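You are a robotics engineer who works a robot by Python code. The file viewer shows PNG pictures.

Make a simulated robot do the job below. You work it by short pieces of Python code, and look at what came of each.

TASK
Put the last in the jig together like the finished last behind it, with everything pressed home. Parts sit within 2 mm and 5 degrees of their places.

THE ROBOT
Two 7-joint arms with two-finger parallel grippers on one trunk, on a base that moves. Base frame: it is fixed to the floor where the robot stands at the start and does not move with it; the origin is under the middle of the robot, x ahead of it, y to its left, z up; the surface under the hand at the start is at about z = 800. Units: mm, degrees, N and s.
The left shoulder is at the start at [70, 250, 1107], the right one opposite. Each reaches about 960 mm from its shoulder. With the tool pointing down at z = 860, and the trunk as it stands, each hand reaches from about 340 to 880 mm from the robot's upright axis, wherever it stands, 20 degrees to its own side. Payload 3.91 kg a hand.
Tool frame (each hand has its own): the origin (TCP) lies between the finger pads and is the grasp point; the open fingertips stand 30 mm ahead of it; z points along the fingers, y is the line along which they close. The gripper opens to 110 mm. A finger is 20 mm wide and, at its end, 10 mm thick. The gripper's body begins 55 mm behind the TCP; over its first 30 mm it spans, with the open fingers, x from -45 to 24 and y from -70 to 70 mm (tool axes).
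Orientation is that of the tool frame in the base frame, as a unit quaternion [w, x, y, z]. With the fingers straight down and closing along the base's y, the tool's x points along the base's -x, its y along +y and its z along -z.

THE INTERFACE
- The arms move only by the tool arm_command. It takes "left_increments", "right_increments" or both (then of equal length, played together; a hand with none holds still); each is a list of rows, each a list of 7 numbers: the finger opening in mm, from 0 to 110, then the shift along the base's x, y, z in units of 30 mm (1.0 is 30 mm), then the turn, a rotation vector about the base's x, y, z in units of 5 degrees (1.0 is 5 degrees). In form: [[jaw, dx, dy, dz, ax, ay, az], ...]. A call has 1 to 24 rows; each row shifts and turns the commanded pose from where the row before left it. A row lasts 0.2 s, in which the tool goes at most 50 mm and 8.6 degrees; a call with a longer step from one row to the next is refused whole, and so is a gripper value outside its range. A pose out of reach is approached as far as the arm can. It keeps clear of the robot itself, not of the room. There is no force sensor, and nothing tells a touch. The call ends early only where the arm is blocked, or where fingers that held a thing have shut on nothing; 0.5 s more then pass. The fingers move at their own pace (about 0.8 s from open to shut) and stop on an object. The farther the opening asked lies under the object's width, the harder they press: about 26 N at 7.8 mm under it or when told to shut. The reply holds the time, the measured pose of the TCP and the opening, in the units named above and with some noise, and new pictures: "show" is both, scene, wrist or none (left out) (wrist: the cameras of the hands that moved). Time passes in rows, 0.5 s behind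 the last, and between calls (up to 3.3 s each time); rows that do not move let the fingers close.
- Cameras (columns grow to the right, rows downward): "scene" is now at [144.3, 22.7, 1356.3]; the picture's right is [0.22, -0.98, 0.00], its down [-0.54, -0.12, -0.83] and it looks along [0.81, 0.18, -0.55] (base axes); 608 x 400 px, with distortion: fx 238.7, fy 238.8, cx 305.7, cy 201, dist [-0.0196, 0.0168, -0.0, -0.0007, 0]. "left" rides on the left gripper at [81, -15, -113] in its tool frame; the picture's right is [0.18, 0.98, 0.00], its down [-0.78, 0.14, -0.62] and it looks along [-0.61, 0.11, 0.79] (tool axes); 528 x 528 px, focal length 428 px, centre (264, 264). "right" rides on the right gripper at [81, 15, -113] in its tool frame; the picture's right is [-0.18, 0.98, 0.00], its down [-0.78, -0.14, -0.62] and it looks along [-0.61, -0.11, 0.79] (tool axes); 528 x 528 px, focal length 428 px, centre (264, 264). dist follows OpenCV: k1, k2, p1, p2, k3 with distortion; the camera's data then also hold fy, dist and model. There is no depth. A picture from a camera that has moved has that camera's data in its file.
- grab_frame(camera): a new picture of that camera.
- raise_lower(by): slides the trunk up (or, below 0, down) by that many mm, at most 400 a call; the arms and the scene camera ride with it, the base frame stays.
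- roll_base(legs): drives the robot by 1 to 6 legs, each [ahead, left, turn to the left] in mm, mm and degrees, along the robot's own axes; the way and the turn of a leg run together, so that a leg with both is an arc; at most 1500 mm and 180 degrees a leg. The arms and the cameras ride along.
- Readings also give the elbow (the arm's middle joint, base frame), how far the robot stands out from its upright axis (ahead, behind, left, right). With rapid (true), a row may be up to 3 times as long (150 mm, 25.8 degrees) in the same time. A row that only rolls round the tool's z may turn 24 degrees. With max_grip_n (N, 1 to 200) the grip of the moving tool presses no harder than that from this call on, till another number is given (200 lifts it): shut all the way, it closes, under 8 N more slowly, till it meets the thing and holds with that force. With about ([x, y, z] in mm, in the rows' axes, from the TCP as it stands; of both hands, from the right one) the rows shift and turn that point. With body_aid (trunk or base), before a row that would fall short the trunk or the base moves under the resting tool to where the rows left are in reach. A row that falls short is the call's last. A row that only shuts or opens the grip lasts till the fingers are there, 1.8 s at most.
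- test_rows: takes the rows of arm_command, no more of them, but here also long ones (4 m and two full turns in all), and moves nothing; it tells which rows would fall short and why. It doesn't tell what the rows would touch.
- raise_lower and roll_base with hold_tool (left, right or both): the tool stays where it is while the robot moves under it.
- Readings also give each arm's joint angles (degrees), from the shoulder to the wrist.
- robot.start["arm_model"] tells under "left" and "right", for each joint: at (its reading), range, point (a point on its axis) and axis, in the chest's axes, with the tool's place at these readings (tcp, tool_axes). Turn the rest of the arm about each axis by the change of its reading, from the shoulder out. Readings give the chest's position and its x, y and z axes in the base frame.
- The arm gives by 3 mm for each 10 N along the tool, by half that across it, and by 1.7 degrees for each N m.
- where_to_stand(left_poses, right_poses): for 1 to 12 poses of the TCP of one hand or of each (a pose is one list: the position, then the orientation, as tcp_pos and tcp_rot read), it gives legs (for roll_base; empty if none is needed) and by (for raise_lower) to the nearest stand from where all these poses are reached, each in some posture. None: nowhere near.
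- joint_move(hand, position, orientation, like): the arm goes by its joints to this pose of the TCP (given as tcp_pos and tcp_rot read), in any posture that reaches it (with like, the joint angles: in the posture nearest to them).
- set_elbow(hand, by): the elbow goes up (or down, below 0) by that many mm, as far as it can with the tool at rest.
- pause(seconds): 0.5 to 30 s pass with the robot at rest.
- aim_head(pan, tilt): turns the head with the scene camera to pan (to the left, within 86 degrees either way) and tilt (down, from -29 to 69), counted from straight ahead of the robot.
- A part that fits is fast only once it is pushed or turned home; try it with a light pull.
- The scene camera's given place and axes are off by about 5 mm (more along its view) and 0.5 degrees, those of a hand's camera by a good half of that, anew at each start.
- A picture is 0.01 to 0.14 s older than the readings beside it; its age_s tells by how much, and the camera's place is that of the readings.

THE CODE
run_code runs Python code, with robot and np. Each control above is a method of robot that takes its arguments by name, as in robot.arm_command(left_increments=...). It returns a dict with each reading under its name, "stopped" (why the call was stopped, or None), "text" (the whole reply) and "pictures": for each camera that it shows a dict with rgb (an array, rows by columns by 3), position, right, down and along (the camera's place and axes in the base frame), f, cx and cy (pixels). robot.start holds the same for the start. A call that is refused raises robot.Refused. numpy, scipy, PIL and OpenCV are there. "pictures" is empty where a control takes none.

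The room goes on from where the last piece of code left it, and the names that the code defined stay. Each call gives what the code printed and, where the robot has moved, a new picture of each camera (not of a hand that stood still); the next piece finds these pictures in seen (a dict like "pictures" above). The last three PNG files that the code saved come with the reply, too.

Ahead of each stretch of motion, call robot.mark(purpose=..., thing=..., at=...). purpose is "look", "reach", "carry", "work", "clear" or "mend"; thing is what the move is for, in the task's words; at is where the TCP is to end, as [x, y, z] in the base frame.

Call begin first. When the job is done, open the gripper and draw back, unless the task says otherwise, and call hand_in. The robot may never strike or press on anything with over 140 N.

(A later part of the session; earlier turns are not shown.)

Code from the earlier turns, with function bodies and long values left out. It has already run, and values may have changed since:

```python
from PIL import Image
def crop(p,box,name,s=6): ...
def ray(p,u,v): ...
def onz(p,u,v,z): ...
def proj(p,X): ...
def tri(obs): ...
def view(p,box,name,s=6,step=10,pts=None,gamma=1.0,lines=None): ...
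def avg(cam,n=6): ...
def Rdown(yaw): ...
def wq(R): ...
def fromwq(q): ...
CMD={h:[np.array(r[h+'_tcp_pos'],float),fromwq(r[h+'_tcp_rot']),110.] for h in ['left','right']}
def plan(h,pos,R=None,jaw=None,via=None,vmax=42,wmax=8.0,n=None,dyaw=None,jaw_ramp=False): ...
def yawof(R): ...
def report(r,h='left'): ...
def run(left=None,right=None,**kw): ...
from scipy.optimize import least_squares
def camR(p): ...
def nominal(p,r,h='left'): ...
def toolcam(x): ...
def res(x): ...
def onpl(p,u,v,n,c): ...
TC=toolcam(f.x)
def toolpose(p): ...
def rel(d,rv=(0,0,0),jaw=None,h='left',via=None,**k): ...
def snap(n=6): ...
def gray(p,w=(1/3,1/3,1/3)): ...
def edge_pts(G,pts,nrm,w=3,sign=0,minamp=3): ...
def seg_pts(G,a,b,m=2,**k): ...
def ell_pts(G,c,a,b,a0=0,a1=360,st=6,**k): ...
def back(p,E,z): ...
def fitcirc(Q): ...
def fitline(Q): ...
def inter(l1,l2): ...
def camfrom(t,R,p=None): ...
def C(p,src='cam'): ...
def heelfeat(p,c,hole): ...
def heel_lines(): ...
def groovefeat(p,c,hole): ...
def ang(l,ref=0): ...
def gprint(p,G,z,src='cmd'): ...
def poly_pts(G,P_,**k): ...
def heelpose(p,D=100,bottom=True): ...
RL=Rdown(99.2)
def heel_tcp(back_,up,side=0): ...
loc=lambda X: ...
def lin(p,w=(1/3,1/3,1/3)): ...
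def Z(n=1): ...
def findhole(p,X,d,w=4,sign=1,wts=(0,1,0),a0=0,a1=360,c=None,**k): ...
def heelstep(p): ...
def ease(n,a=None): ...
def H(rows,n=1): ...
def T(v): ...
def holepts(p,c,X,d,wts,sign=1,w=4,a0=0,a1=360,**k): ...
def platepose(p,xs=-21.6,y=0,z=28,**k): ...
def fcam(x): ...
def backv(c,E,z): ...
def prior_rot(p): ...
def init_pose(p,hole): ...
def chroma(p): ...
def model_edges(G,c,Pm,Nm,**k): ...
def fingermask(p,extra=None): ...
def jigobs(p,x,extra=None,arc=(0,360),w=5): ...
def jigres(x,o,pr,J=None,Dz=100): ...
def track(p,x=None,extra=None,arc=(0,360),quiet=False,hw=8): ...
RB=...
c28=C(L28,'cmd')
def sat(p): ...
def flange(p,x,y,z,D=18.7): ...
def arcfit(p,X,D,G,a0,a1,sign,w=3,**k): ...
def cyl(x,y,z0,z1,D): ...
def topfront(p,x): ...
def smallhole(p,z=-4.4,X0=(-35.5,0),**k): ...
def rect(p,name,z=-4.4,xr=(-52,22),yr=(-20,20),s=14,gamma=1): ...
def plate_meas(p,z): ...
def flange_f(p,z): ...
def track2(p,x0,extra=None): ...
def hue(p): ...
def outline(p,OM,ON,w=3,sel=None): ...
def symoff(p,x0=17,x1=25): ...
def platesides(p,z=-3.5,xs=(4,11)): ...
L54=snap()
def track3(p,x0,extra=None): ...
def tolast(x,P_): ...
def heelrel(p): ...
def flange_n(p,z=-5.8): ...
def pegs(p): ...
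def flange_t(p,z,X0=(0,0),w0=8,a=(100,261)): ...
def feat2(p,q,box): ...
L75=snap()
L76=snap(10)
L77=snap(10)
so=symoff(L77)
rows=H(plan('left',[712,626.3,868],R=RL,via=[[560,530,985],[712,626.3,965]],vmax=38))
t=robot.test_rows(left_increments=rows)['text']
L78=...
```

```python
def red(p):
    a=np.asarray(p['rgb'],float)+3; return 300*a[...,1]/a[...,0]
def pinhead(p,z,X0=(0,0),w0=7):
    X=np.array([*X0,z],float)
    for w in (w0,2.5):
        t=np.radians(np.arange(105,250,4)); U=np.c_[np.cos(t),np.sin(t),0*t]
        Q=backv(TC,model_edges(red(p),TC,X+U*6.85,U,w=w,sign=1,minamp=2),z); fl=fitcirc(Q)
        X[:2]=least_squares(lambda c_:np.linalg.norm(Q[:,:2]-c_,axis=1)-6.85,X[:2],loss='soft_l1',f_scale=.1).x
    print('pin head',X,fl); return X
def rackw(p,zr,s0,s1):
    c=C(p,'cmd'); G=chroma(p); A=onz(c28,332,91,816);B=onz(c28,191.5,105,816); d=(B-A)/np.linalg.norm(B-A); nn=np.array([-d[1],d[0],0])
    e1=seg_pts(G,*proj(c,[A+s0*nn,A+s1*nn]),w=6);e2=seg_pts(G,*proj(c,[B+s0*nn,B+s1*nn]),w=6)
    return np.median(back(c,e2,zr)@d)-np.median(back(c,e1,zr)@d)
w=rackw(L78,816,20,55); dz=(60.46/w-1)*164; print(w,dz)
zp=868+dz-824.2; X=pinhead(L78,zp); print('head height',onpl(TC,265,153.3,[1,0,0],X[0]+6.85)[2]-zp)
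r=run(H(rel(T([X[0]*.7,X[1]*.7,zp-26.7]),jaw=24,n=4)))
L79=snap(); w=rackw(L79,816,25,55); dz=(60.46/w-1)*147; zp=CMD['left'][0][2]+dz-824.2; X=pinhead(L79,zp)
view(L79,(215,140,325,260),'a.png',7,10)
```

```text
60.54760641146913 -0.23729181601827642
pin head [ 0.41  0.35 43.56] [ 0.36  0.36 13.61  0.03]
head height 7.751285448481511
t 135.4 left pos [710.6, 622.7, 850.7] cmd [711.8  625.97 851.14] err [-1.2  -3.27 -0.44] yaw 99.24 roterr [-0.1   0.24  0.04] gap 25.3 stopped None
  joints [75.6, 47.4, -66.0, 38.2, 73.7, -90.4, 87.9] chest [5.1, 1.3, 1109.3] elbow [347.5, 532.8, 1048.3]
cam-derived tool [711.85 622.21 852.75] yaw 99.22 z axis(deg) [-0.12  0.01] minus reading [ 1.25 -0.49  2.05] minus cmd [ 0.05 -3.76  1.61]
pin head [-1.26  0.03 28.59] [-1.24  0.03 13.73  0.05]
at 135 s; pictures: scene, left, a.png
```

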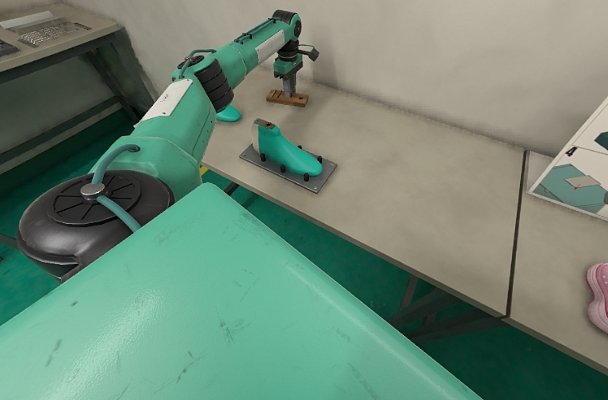

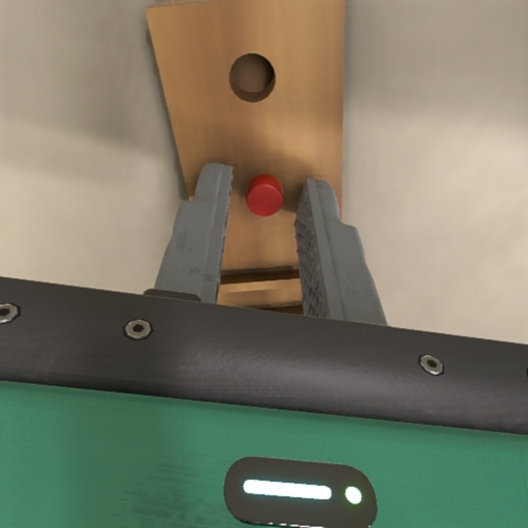

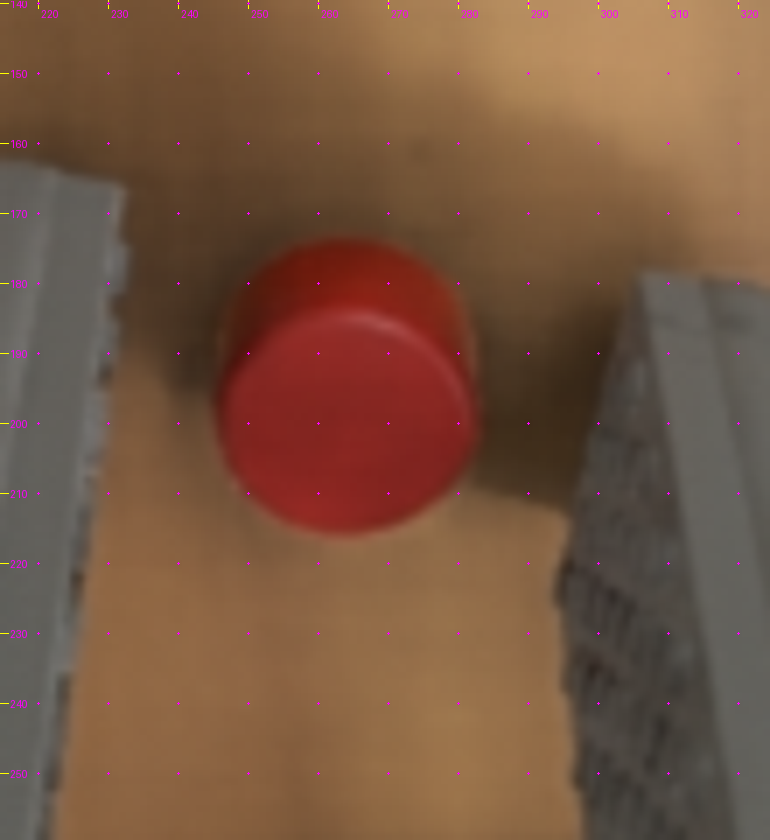

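```python
r=run(H(rel(T([-0.4,0,1.8]),n=1))+[[0,0,0,0,0,0,0]],max_grip_n=200)
L80=snap(); w=rackw(L80,816,25,55); dz=(60.46/w-1)*146; zp=CMD['left'][0][2]+dz-824.2; X=pinhead(L80,zp)
if 10<r['left_finger_gap']<15:
    robot.mark(purpose="carry",thing="red pin of the last",at=[454.5,507,947])
    r=run(H(rel([0,0,26],vmax=9)))
    L81=snap(); X=pinhead(L81,zp)
    view(L81,(225,130,305,230),'a.png',10,10)
```

```text
t 136.4 left pos [708.1, 624.9, 850.0] cmd [711.74 626.37 849.34] err [-3.64 -1.47  0.66] yaw 99.24 roterr [-0.1   0.24  0.04] gap 12.5 stopped None
  joints [75.6, 47.3, -66.0, 37.9, 73.7, -90.4, 87.6] chest [5.0, 1.3, 1109.3] elbow [347.9, 531.2, 1046.8]
cam-derived tool [710.98 621.44 851.85] yaw 99.14 z axis(deg) [-0.21 -0.1 ] minus reading [ 2.88 -3.46  1.85] minus cmd [-0.76 -4.93  2.51]
pin head [ 0.01  0.25 26.43] [-0.12  0.28 13.48  0.17]
t 137.5 left pos [709.9, 624.4, 876.0] cmd [711.74 626.37 875.34] err [-1.84 -1.97  0.66] yaw 99.24 roterr [-0.1   0.24  0.04] gap 12.5 stopped None
  joints [78.2, 48.3, -68.1, 39.5, 75.1, -92.2, 88.5] chest [4.9, 1.3, 1109.4] elbow [345.2, 536.1, 1061.6]
cam-derived tool [710.72 620.8  875.81] yaw 99.25 z axis(deg) [-0.12 -0.09] minus reading [ 0.82 -3.6  -0.19] minus cmd [-1.02 -5.57  0.48]
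pin head [ 0.04  0.22 26.43] [-0.04  0.23 13.55  0.18]
at 138 s; pictures: scene, left, a.png
```

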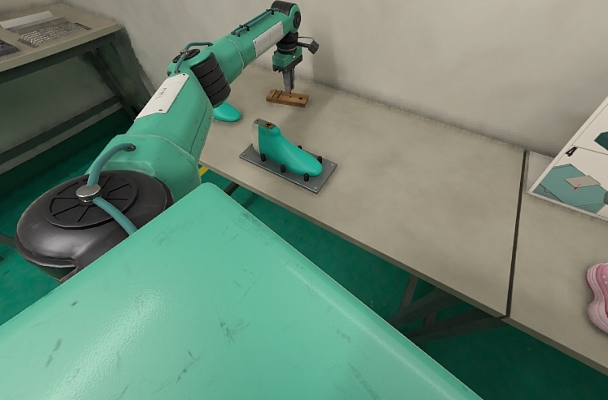

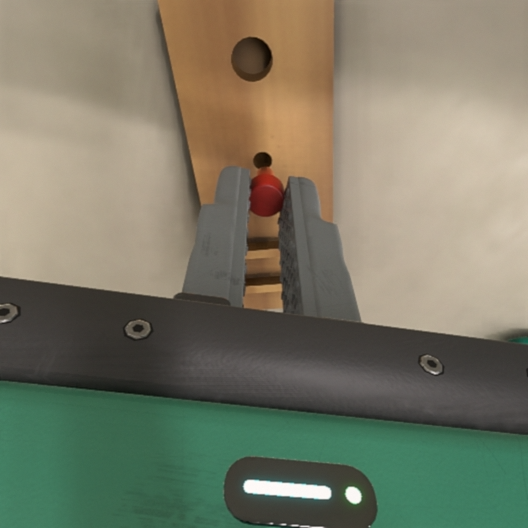

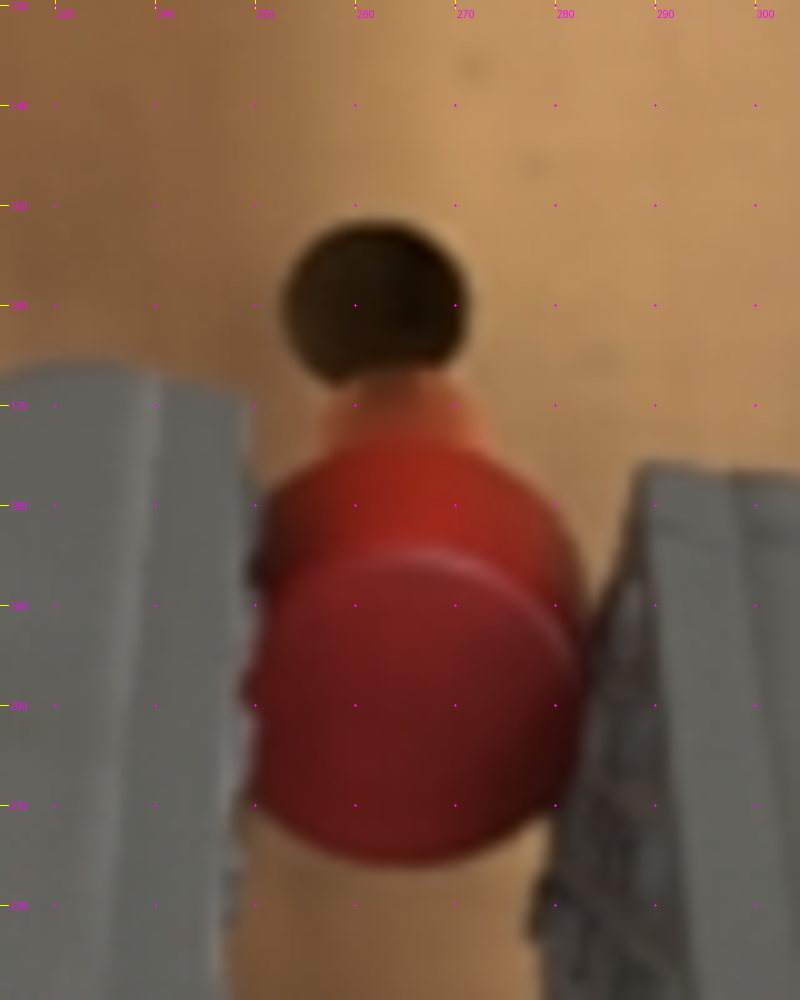

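```python
tip=onpl(TC,264.8,165.6,[1,0,0],3.4); print(tip)
print(arcfit(L81,[0,0.2,tip[2]],6.8,red(L81),-70,80,1,minamp=1))
rows=H(plan('left',[454.3,508,974],R=RL,via=[[706,624,1000],[485,522,1020]],vmax=36))
r=run(rows)
L82=snap(); pinhead(L82,zp)
def track4(p,x0):
    x=np.array(x0,float); pr=prior_rot(p)+RB; t=np.radians(np.arange(70,291,4)); U=np.c_[np.cos(t),np.sin(t),0*t]
    for w in (9,4,3):
        o=jigobs(p,x,None,None,w); o['b']=np.zeros((0,2))
        E=model_edges(lin(p,(0,0,1)),fcam(x),U*9.6+[0,0,-5.8],U,w=w+1,sign=1,minamp=2)
        v=least_squares(lambda v:np.r_[jigres(v[:6]+[0,v[6],0,0,0,0],o,pr),(np.linalg.norm(backv(fcam(v[:6]),E,-5.8)[:,:2],axis=1)-9.65)/.5],np.r_[x,0],loss='soft_l1',f_scale=.5).x; x=v[:6]
    p['x']=x; print('last in tool',x,'jig offset %.2f'%v[6],len(E)); return x
x=track4(L82,[35.5,0,65,0,-.4,0.2])
print('small hole in tool',arcfit(L82,[x[0]-36.2,x[1],x[2]-3.2],7.85,lin(L82),-90,100,1,w=4,minamp=1))
view(L82,(225,40,325,230),'a.png',6,10)
```

```text
[ 3.4  -0.41 48.26]
(array([-0.47,  0.15, 48.26]), array([-0.05,  0.17,  6.23,  0.47]), 33)
t 140.5 left pos [452.6, 506.0, 975.5] cmd [454.3 508.  974. ] err [-1.7 -2.   1.5] yaw 99.24 roterr [-0.11  0.4   0.04] gap 12.5 stopped None
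  joints [71.4, 86.5, -61.7, 112.7, 92.9, -99.4, 125.3] chest [3.2, 0.6, 1109.3] elbow [114.4, 648.8, 1104.8]
cam-derived tool [453.8  502.33 976.01] yaw 99.27 z axis(deg) [-0.12 -0.18] minus reading [ 1.2  -3.67  0.51] minus cmd [-0.5  -5.67  2.01]
pin head [ 0.16  0.38 26.43] [ 0.18  0.38 13.74  0.2 ]
last in tool [37.2  -0.36 67.11  0.24 -0.34 -0.  ] jig offset 1.32 56
small hole in tool (array([ 0.88,  0.19, 63.91]), array([1.07, 0.21, 7.54, 0.11]), 48)
at 140 s; pictures: scene, left, a.png
```

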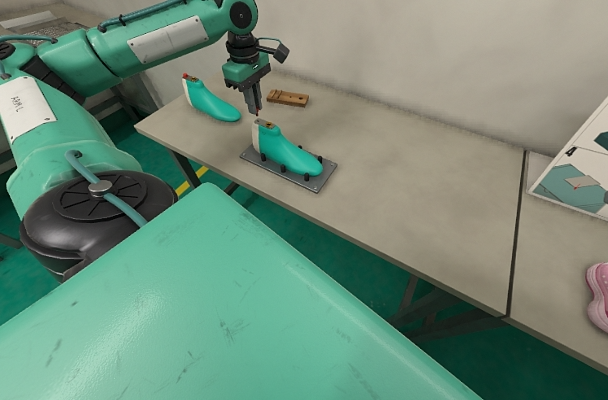

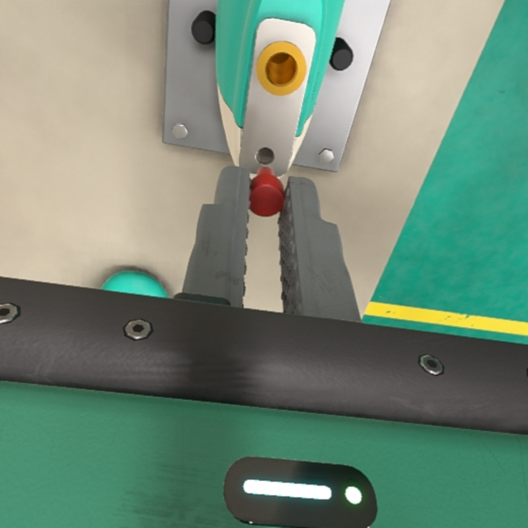

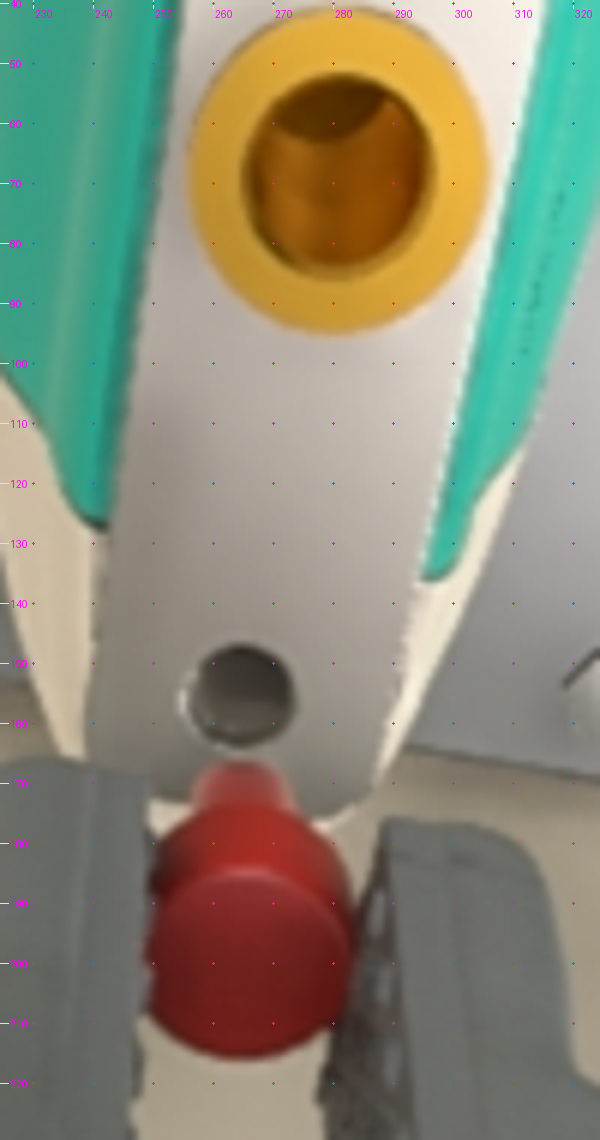

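```python
print(arcfit(L82,[0,0.2,48],6.8,red(L82),-60,70,1,minamp=1))
r=run(H(rel(T([0.3,0,12.0]),n=5)))
L83=snap(); x=track4(L83,x+[-.5,0,-12,0,0,0])
print('small hole in tool',arcfit(L83,[x[0]-36.3,x[1]+.5,x[2]-3.2],7.85,lin(L83),-50,60,1,w=3,minamp=1), 'pred',x[:2]+[-36.32,0.55-36*np.radians(x[5])])
view(L83,(240,135,295,200),'a.png',15,5)
```

```text
(array([-0.21,  0.02, 48.  ]), array([-0.08,  0.02,  6.58,  0.09]), 33)
t 141.7 left pos [451.3, 505.7, 963.2] cmd [454.35 507.7  962.  ] err [-3.05 -2.    1.2 ] yaw 99.24 roterr [-0.11  0.4   0.04] gap 12.5 stopped None
  joints [70.2, 86.8, -62.5, 113.0, 92.2, -97.6, 125.3] chest [3.3, 0.7, 1109.3] elbow [109.0, 649.8, 1104.9]
cam-derived tool [453.41 503.6  962.62] yaw 99.19 z axis(deg) [-0.16 -0.26] minus reading [ 2.11 -2.1  -0.58] minus cmd [-0.94 -4.11  0.62]
last in tool [37.   -1.06 53.8   0.27 -0.37 -0.02] jig offset 1.19 56
small hole in tool (array([ 0.68, -0.6 , 50.6 ]), array([ 0.54, -0.61,  8.09,  0.03]), 28) pred [ 0.68 -0.5 ]
at 142 s; pictures: scene, left, a.png
```

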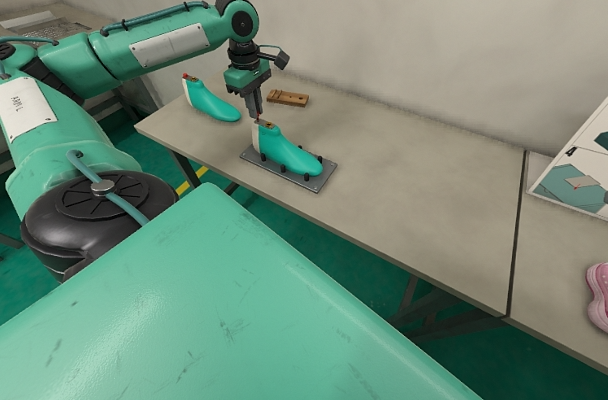

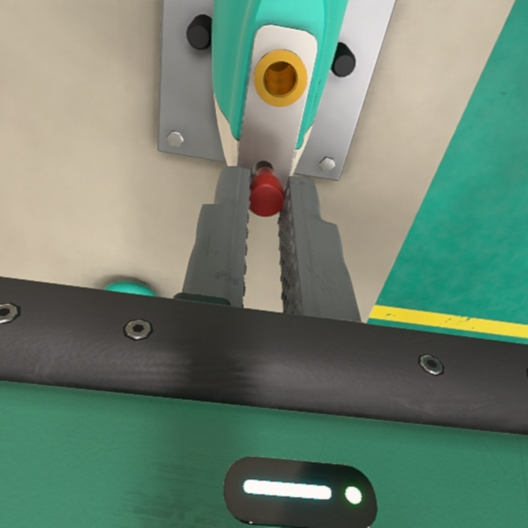

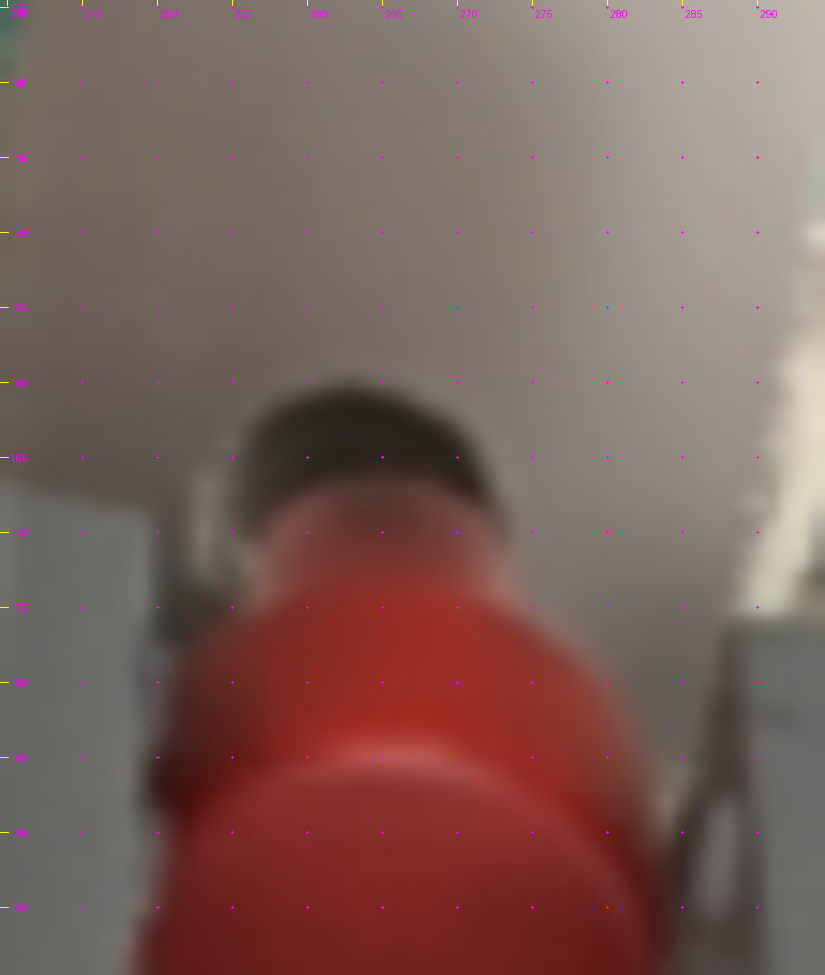

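```python
d=T([0.4,-0.45,2.3])/30/4
r=run([[0,*d,0,0,0]]*4)
L84=snap(); x=track4(L84,x+[-.4,.4,-2.3,0,0,0]); pinhead(L84,zp)
print('small hole in tool',arcfit(L84,[x[0]-36.3,x[1]+.5,x[2]-3.2],7.85,lin(L84),-50,60,1,w=3,minamp=1), 'pred',x[:2]+[-36.32,0.55-36*np.radians(x[5])])
view(L84,(240,135,295,200),'a.png',15,5)
```

```text
t 142.6 left pos [451.8, 505.1, 960.1] cmd [454.86 507.38 959.7 ] err [-3.06 -2.28  0.4 ] yaw 99.24 roterr [-0.1   0.24  0.04] gap 12.5 stopped None
  joints [70.1, 86.7, -62.6, 113.1, 92.1, -97.4, 125.4] chest [3.3, 0.6, 1109.3] elbow [109.0, 649.8, 1104.9]
cam-derived tool [454.21 501.01 961.54] yaw 99.14 z axis(deg) [-0.14 -0.16] minus reading [ 2.41 -4.09  1.44] minus cmd [-0.64 -6.37  1.84]
last in tool [35.76 -1.11 52.33  0.17 -0.32 -0.05] jig offset 1.01 56
pin head [ 0.14  0.37 26.43] [ 0.19  0.37 13.79  0.21]
small hole in tool (array([-0.51, -0.51, 49.13]), array([-0.55, -0.51,  7.92,  0.04]), 28) pred [-0.56 -0.52]
at 143 s; pictures: scene, a.png
```

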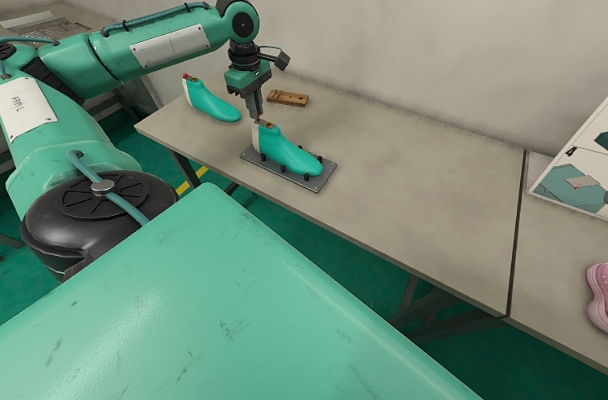

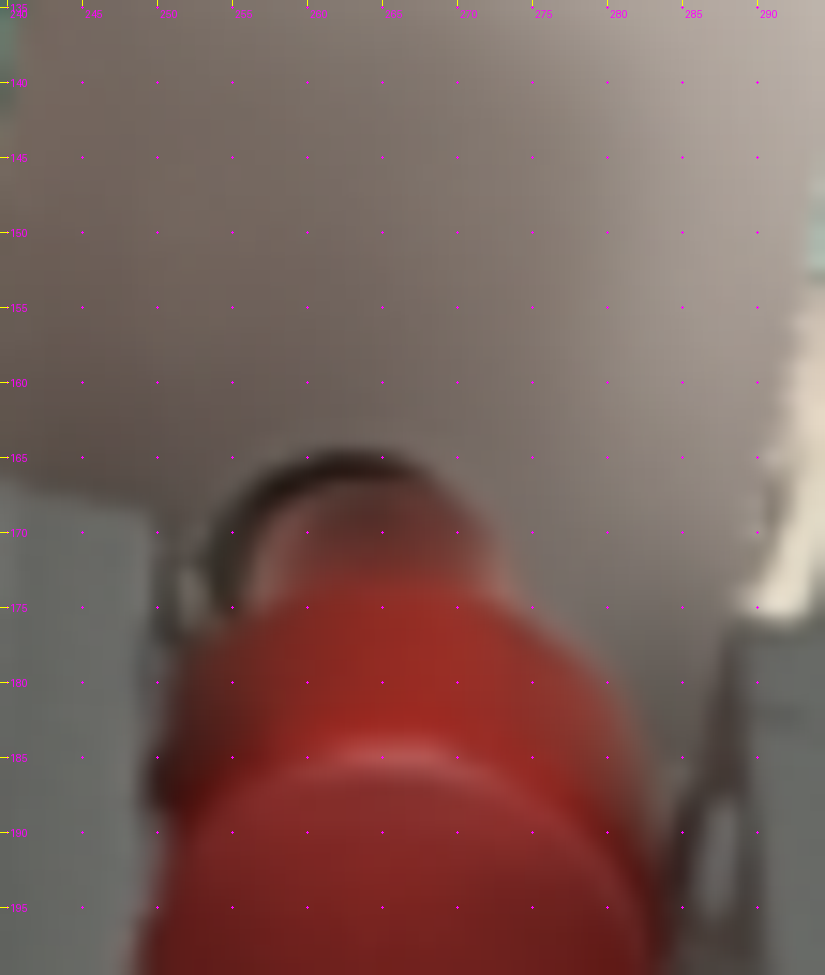

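```python
d=T([-0.4,-0.35,0.9])/30/3; d2=T([0,0,2.4])/30/3
r=run([[0,*d,0,0,0]]*3+[[0,*d2,0,0,0]]*3)
L85=snap(); x=track4(L85,x+[.4,.4,-3.3,0,0,0]); pinhead(L85,zp)
print('pred',x[:2]+[-36.32,0.55-36*np.radians(x[5])])
view(L85,(240,135,295,200),'a.png',15,5)
```

```text
t 144.1 left pos [454.1, 505.3, 957.0] cmd [455.14 507.83 956.4 ] err [-1.04 -2.53  0.6 ] yaw 99.24 roterr [-0.1   0.24  0.04] gap 12.5 stopped None
  joints [69.7, 86.6, -62.8, 112.8, 91.7, -96.8, 125.2] chest [3.3, 0.6, 1109.3] elbow [113.1, 651.4, 1106.1]
cam-derived tool [457.44 502.63 957.46] yaw 99.08 z axis(deg) [-0.06 -0.12] minus reading [ 3.34 -2.67  0.46] minus cmd [ 2.3  -5.21  1.06]
last in tool [36.73  1.11 48.14  0.13 -0.35  0.07] jig offset 0.95 56
pin head [ 0.13  0.37 26.43] [ 0.2   0.36 13.81  0.21]
pred [0.41 1.62]
at 144 s; pictures: scene, left, a.png
```

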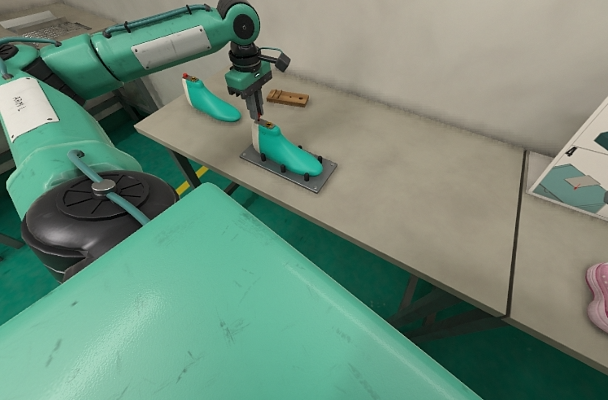

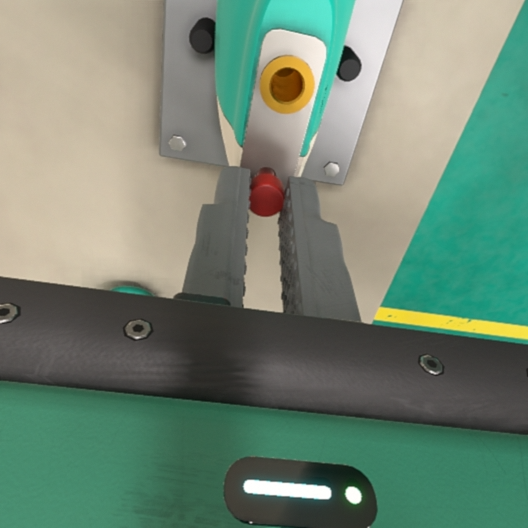

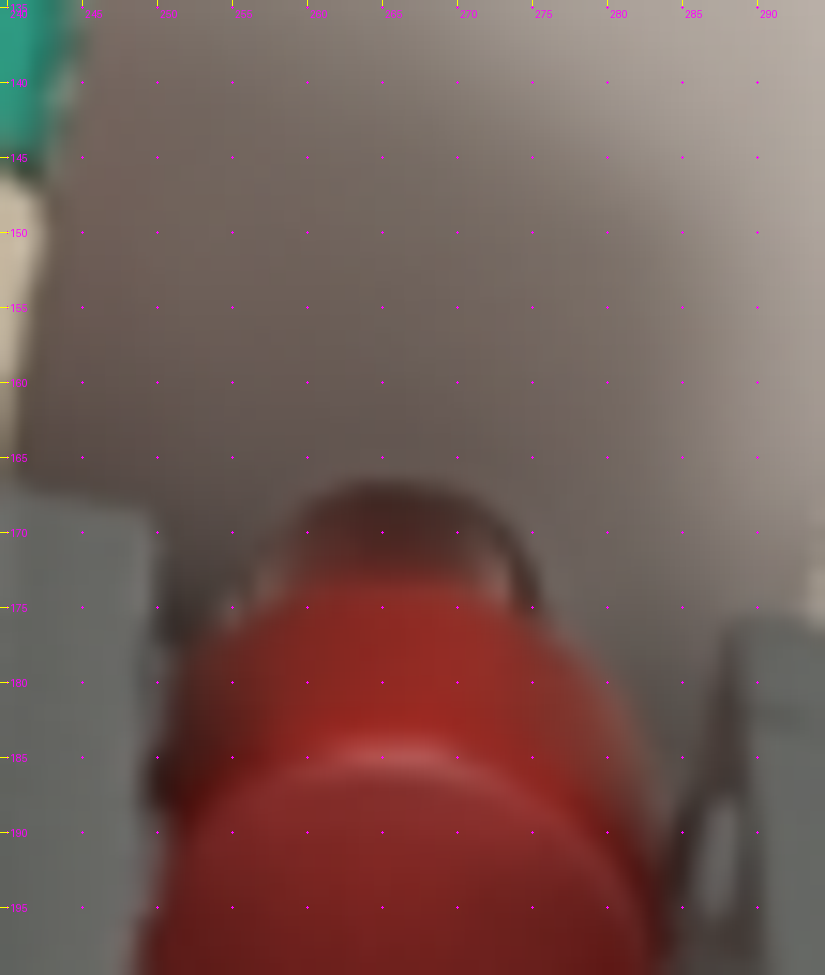

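```python
d=T([0.1,0.7,0.3])/30/4
r=run([[0,*d,0,0,0]]*4)
L86=snap(); x=track4(L86,x+[0,-1,0,0,0,0]); pinhead(L86,zp)
print('pred heel hole',x[:2]+[-36.5,0.3-36*np.radians(x[5])])
Image.fromarray(np.concatenate([rect(p,None,-3,xr=(-49,-10),yr=(-20,20),s=15,gamma=.9) for p in (L83,L85,L86)],1)).save('a.png')
```

```text
t 145.0 left pos [452.3, 507.0, 954.9] cmd [454.46 507.62 956.1 ] err [-2.16 -0.62 -1.2 ] yaw 99.24 roterr [-0.1   0.24  0.04] gap 12.5 stopped None
  joints [69.6, 86.8, -62.8, 113.0, 91.8, -96.7, 125.2] chest [3.3, 0.6, 1109.3] elbow [111.0, 649.8, 1105.3]
cam-derived tool [454.69 502.9  956.36] yaw 99.29 z axis(deg) [-0.1  -0.14] minus reading [ 2.39 -4.1   1.46] minus cmd [ 0.23 -4.73  0.26]
last in tool [37.1  -0.14 47.6   0.15 -0.3  -0.08] jig offset 0.99 56
pin head [ 0.13  0.36 26.43] [ 0.2   0.36 13.82  0.21]
pred heel hole [0.6  0.21]
at 145 s; pictures: scene, a.png
```

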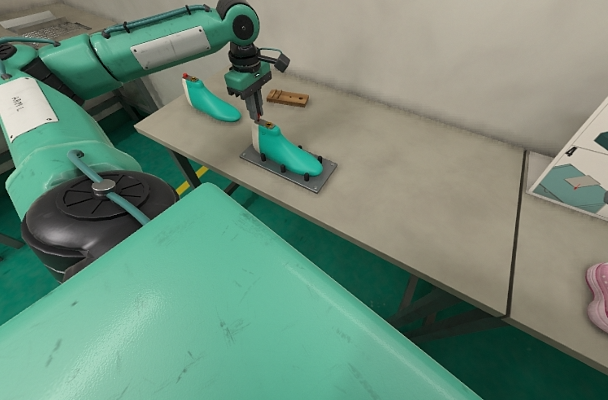

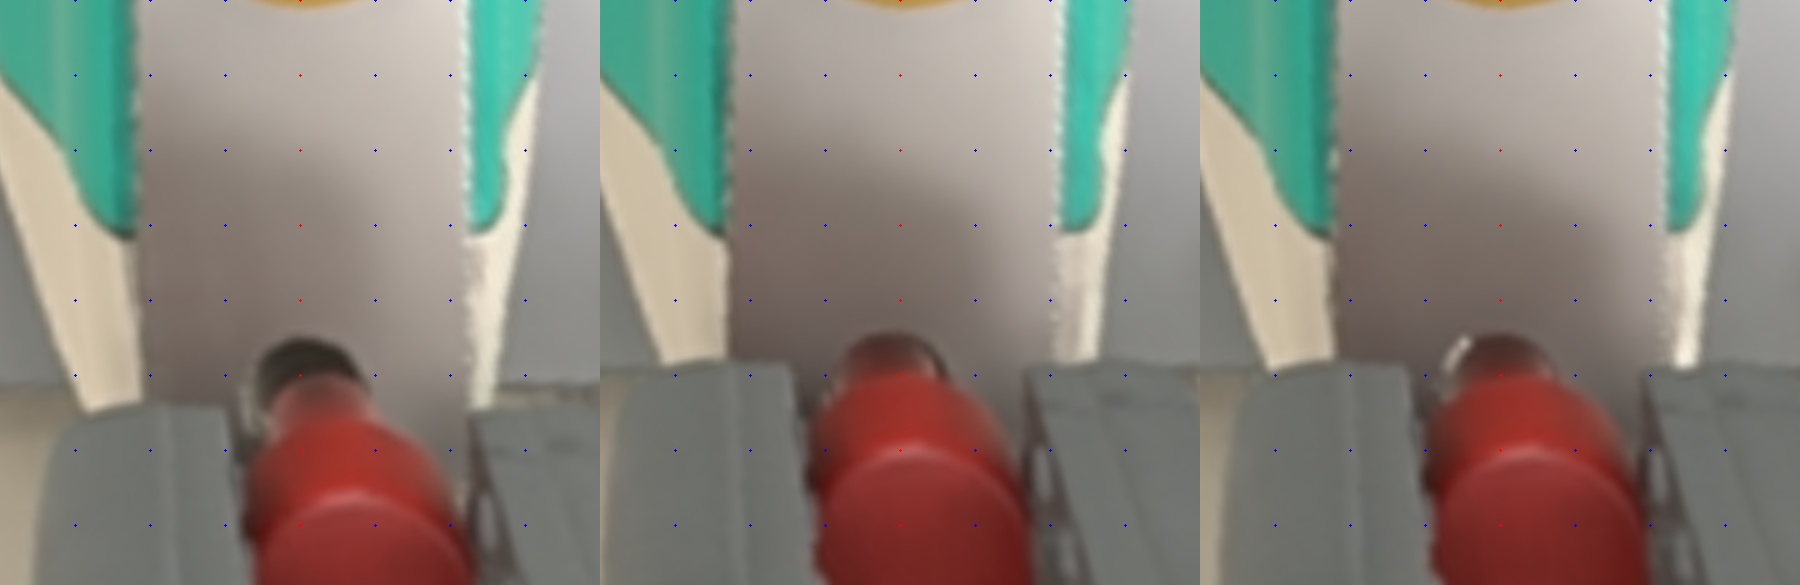

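```python
robot.mark(purpose="work",thing="red pin of the last",at=[454.5,507.4,946])
d=T([0.3,0.05,4])/30/4
r=run([[0,*d,0,0,0]]*4)
L87=snap(); x=track4(L87,x+[-.3,0,-4,0,0,0]); pinhead(L87,zp)
print('pred heel hole',x[:2]+[-36.5,0.3-36*np.radians(x[5])])
view(L87,(225,60,325,230),'a.png',6,10)
```

```text
t 146.1 left pos [452.6, 505.9, 952.7] cmd [454.46 507.32 952.1 ] err [-1.86 -1.42  0.6 ] yaw 99.24 roterr [-0.1   0.24  0.04] gap 12.5 stopped None
  joints [69.2, 86.9, -63.0, 113.0, 91.6, -96.2, 125.2] chest [3.3, 0.6, 1109.3] elbow [110.4, 647.8, 1104.3]
cam-derived tool [455.28 502.53 952.96] yaw 99.19 z axis(deg) [-0.12 -0.14] minus reading [ 2.68 -3.37  0.26] minus cmd [ 0.81 -4.79  0.86]
last in tool [36.93 -0.37 44.63  0.16 -0.33  0.02] jig offset 1.06 56
pin head [ 0.13  0.36 26.43] [ 0.19  0.36 13.79  0.21]
pred heel hole [ 0.43 -0.08]
at 146 s; pictures: scene, left, a.png
```

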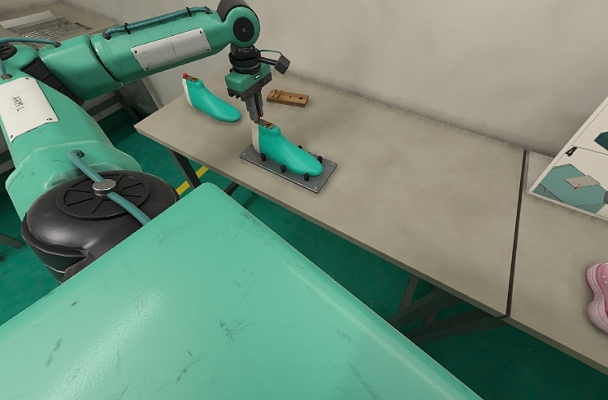

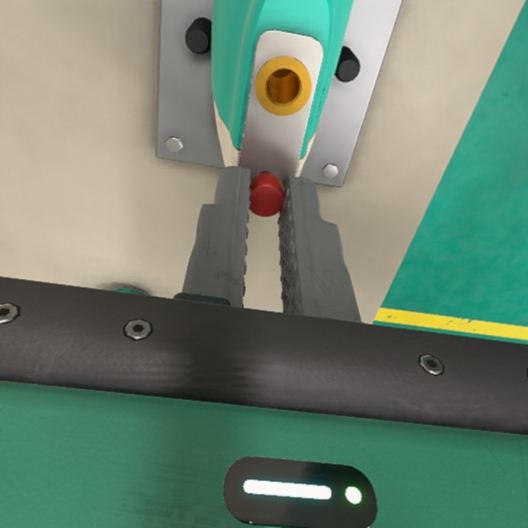

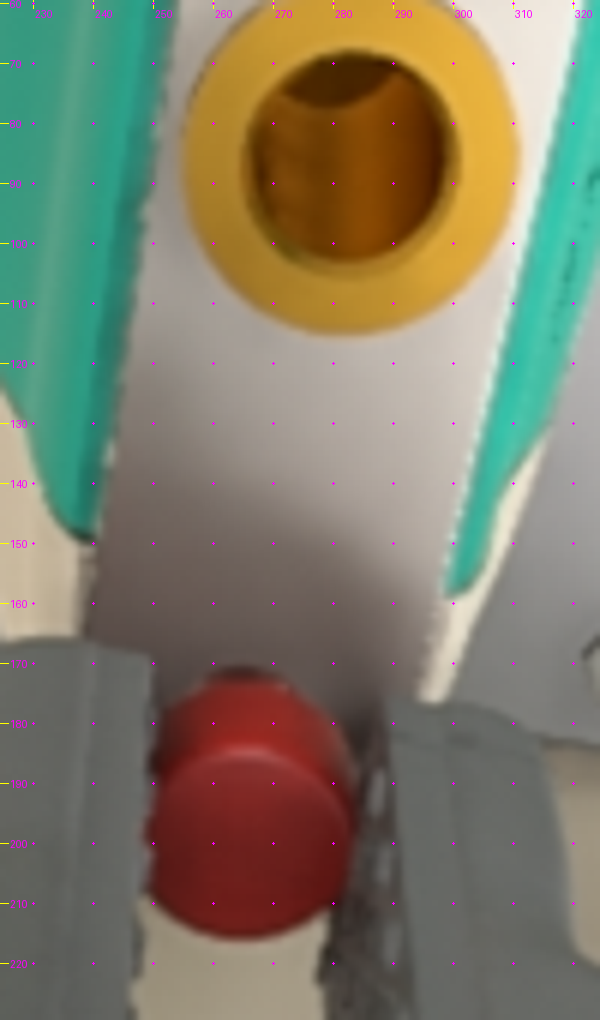

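```python
r=run(H(rel(T([0.2,0,13]),n=7),2))
L88=snap(); x=track4(L88,x+[-.3,0,-7,0,0,0]); pinhead(L88,zp)
view(L88,(215,60,335,230),'a.png',6,10)
```

```text
t 147.9 left pos [452.2, 504.3, 945.1] cmd [454.49 507.12 939.1 ] err [-2.29 -2.82  6.  ] yaw 99.17 roterr [-0.    0.   -0.03] gap 12.5 stopped None
  joints [68.3, 86.9, -63.4, 113.2, 90.8, -94.8, 125.2] chest [1.6, -0.3, 1109.6] elbow [110.4, 647.8, 1104.3]
cam-derived tool [454.33 502.3  946.73] yaw 99.14 z axis(deg) [0.07 0.14] minus reading [ 2.13 -2.    1.63] minus cmd [-0.17 -4.82  7.63]
last in tool [36.74 -0.41 36.15 -0.08 -0.18  0.04] jig offset 0.94 56
pin head [ 0.1   0.41 26.43] [ 0.25  0.39 13.96  0.21]
at 148 s; pictures: scene, left, a.png
```

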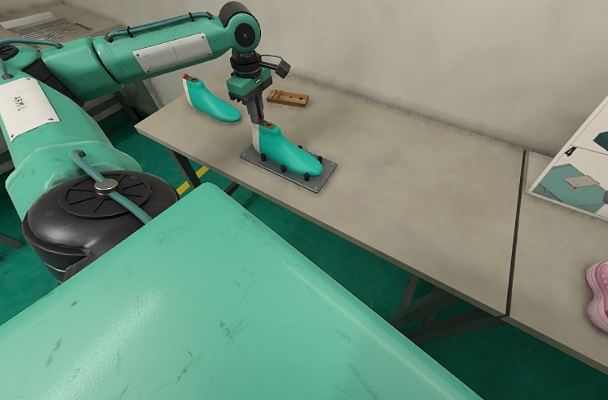

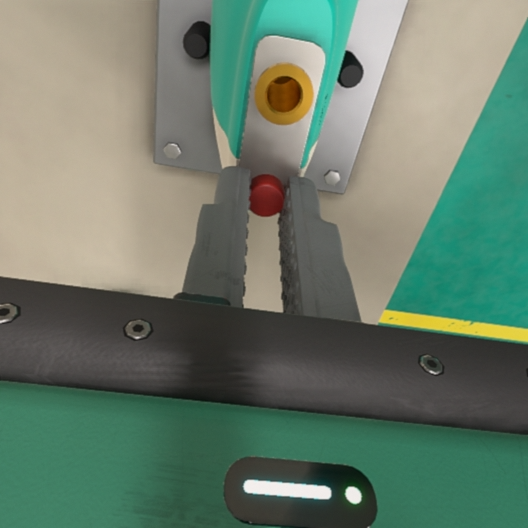

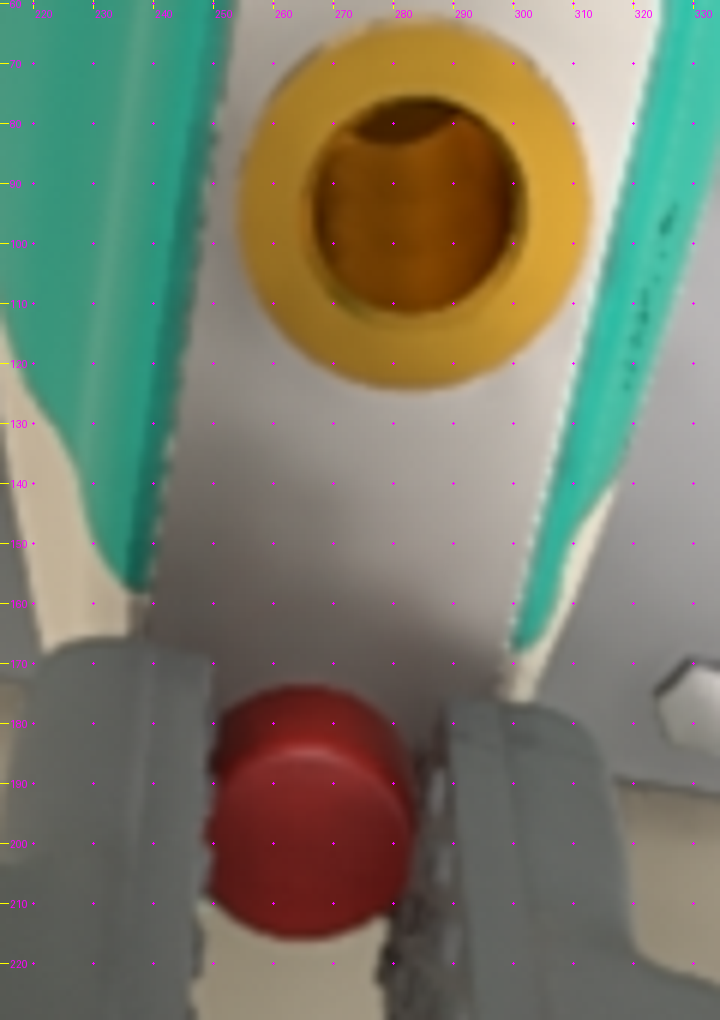

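```python
import inspect
print(CMD['left'])
P0 = snap()
view(P0['rgb'] if False else P0,(100,0,440,300),'a.png',3,20)
print(x)
```

```text
[array([454.49, 507.12, 939.1 ]), Rotation.from_matrix(array([[ 0.16, -0.99,  0.  ],
                            [-0.99, -0.16,  0.  ],
                            [-0.  , -0.  , -1.  ]])), 0.0]
cam-derived tool [454.33 502.3  946.73] yaw 99.14 z axis(deg) [0.07 0.14] minus reading [ 2.13 -2.    1.63] minus cmd [-0.17 -4.82  7.63]
[36.74 -0.41 36.15 -0.08 -0.18  0.04]
at 148 s; pictures: a.png
```

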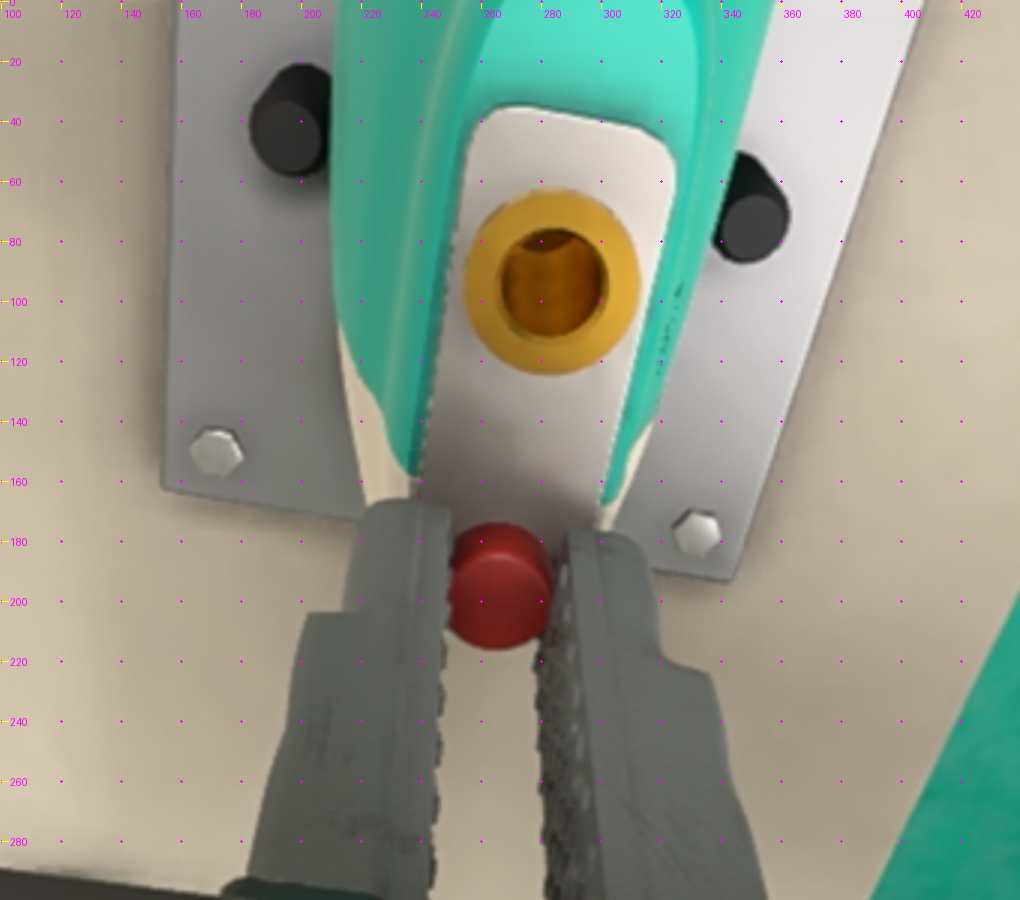

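```python
robot.mark(purpose="work", thing="pin", at=[454.5,507.1,947.0])
r=run(H(rel([0,0,6.0],jaw=0,n=3),1))
L89=snap()
print(CMD['left'][0])
x89=track4(L89,x); print(x89)
view(np.clip(128+3*(L89['rgb']-P0['rgb']),0,255),(140,0,400,250),'a.png',4,20)
view(L89,(140,0,400,250),'b.png',4,20)
```

```text
t 148.8 left pos [452.5, 506.4, 944.8] cmd [454.49 507.12 945.1 ] err [-1.99 -0.72 -0.3 ] yaw 99.08 roterr [-0.19  0.31 -0.12] gap 12.5 stopped None
  joints [68.4, 86.9, -63.2, 113.1, 91.1, -95.2, 125.2] chest [3.2, 1.4, 1109.9] elbow [110.4, 647.8, 1104.3]
cam-derived tool [454.97 502.41 944.69] yaw 99.17 z axis(deg) [-0.29 -0.26] minus reading [ 2.47 -3.99 -0.11] minus cmd [ 0.48 -4.71 -0.41]
[454.49 507.12 945.1 ]
last in tool [37.08 -0.05 36.46  0.29 -0.41  0.02] jig offset 1.09 56
[37.08 -0.05 36.46  0.29 -0.41  0.02]
at 149 s; pictures: scene, a.png, b.png
```

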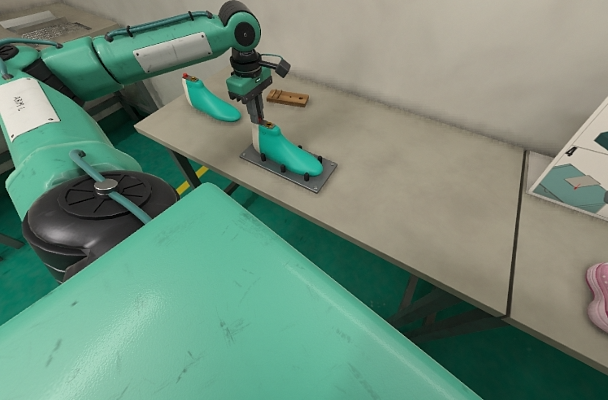

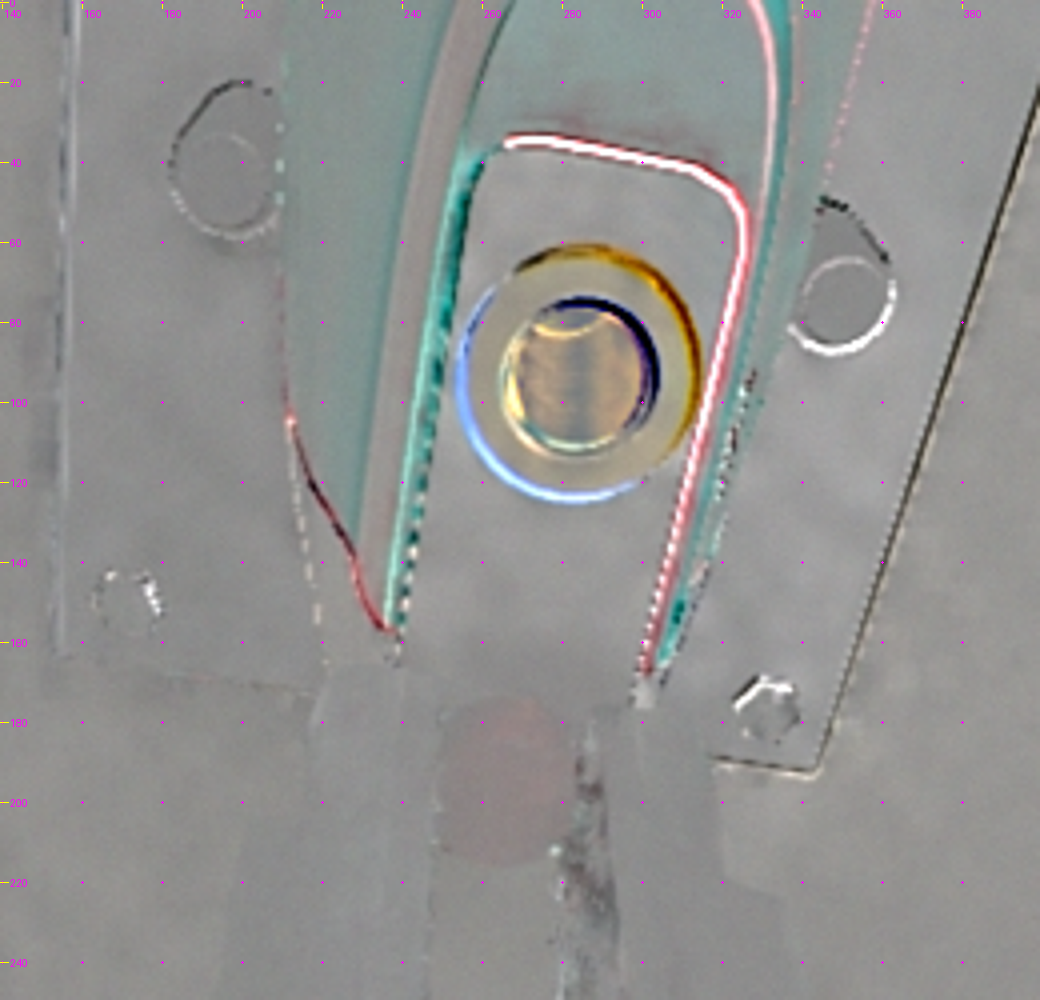

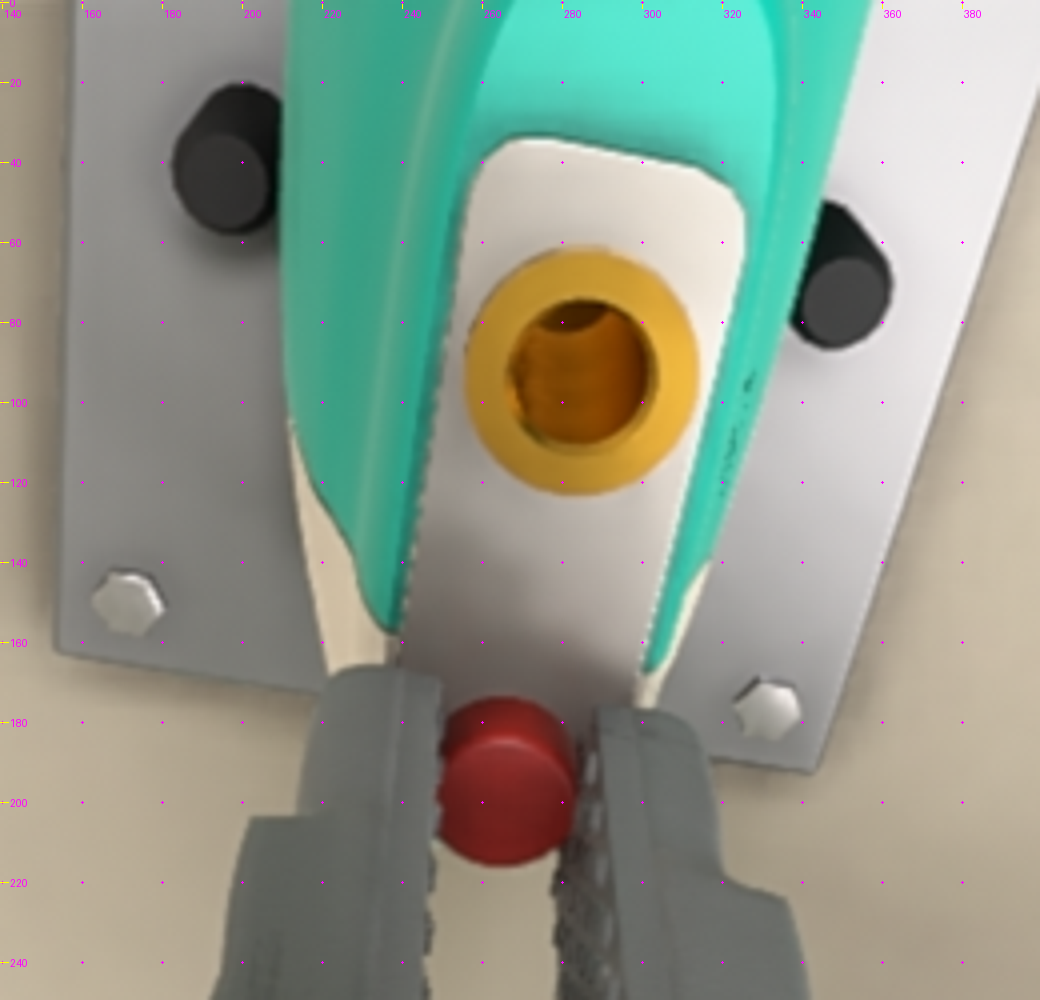

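```python
r=run(H(rel([0,0,2.4],jaw=0,n=3),1))
L90=snap()
print(CMD['left'][0])
x90=track4(L90,x89); print(x90)
view(np.clip(128+3*(L90['rgb']-L89['rgb']),0,255),(140,0,400,250),'a.png',4,20)
view(L90,(140,0,400,250),'b.png',4,20)
```

```text
t 149.7 left pos [451.6, 505.4, 948.8] cmd [454.49 507.12 947.5 ] err [-2.89 -1.72  1.3 ] yaw 99.17 roterr [-0.17  0.15 -0.03] gap 12.5 stopped None
  joints [68.5, 87.0, -63.0, 113.2, 91.2, -95.5, 125.2] chest [3.1, 1.3, 1110.1] elbow [110.4, 647.8, 1104.3]
cam-derived tool [455.58 502.25 947.97] yaw 99.24 z axis(deg) [-0.09 -0.12] minus reading [ 3.98 -3.15 -0.83] minus cmd [ 1.09 -4.86  0.47]
[454.49 507.12 947.5 ]
last in tool [36.57 -0.12 38.81  0.1  -0.36  0.01] jig offset 0.54 56
[36.57 -0.12 38.81  0.1  -0.36  0.01]
at 150 s; pictures: scene, a.png, b.png
```

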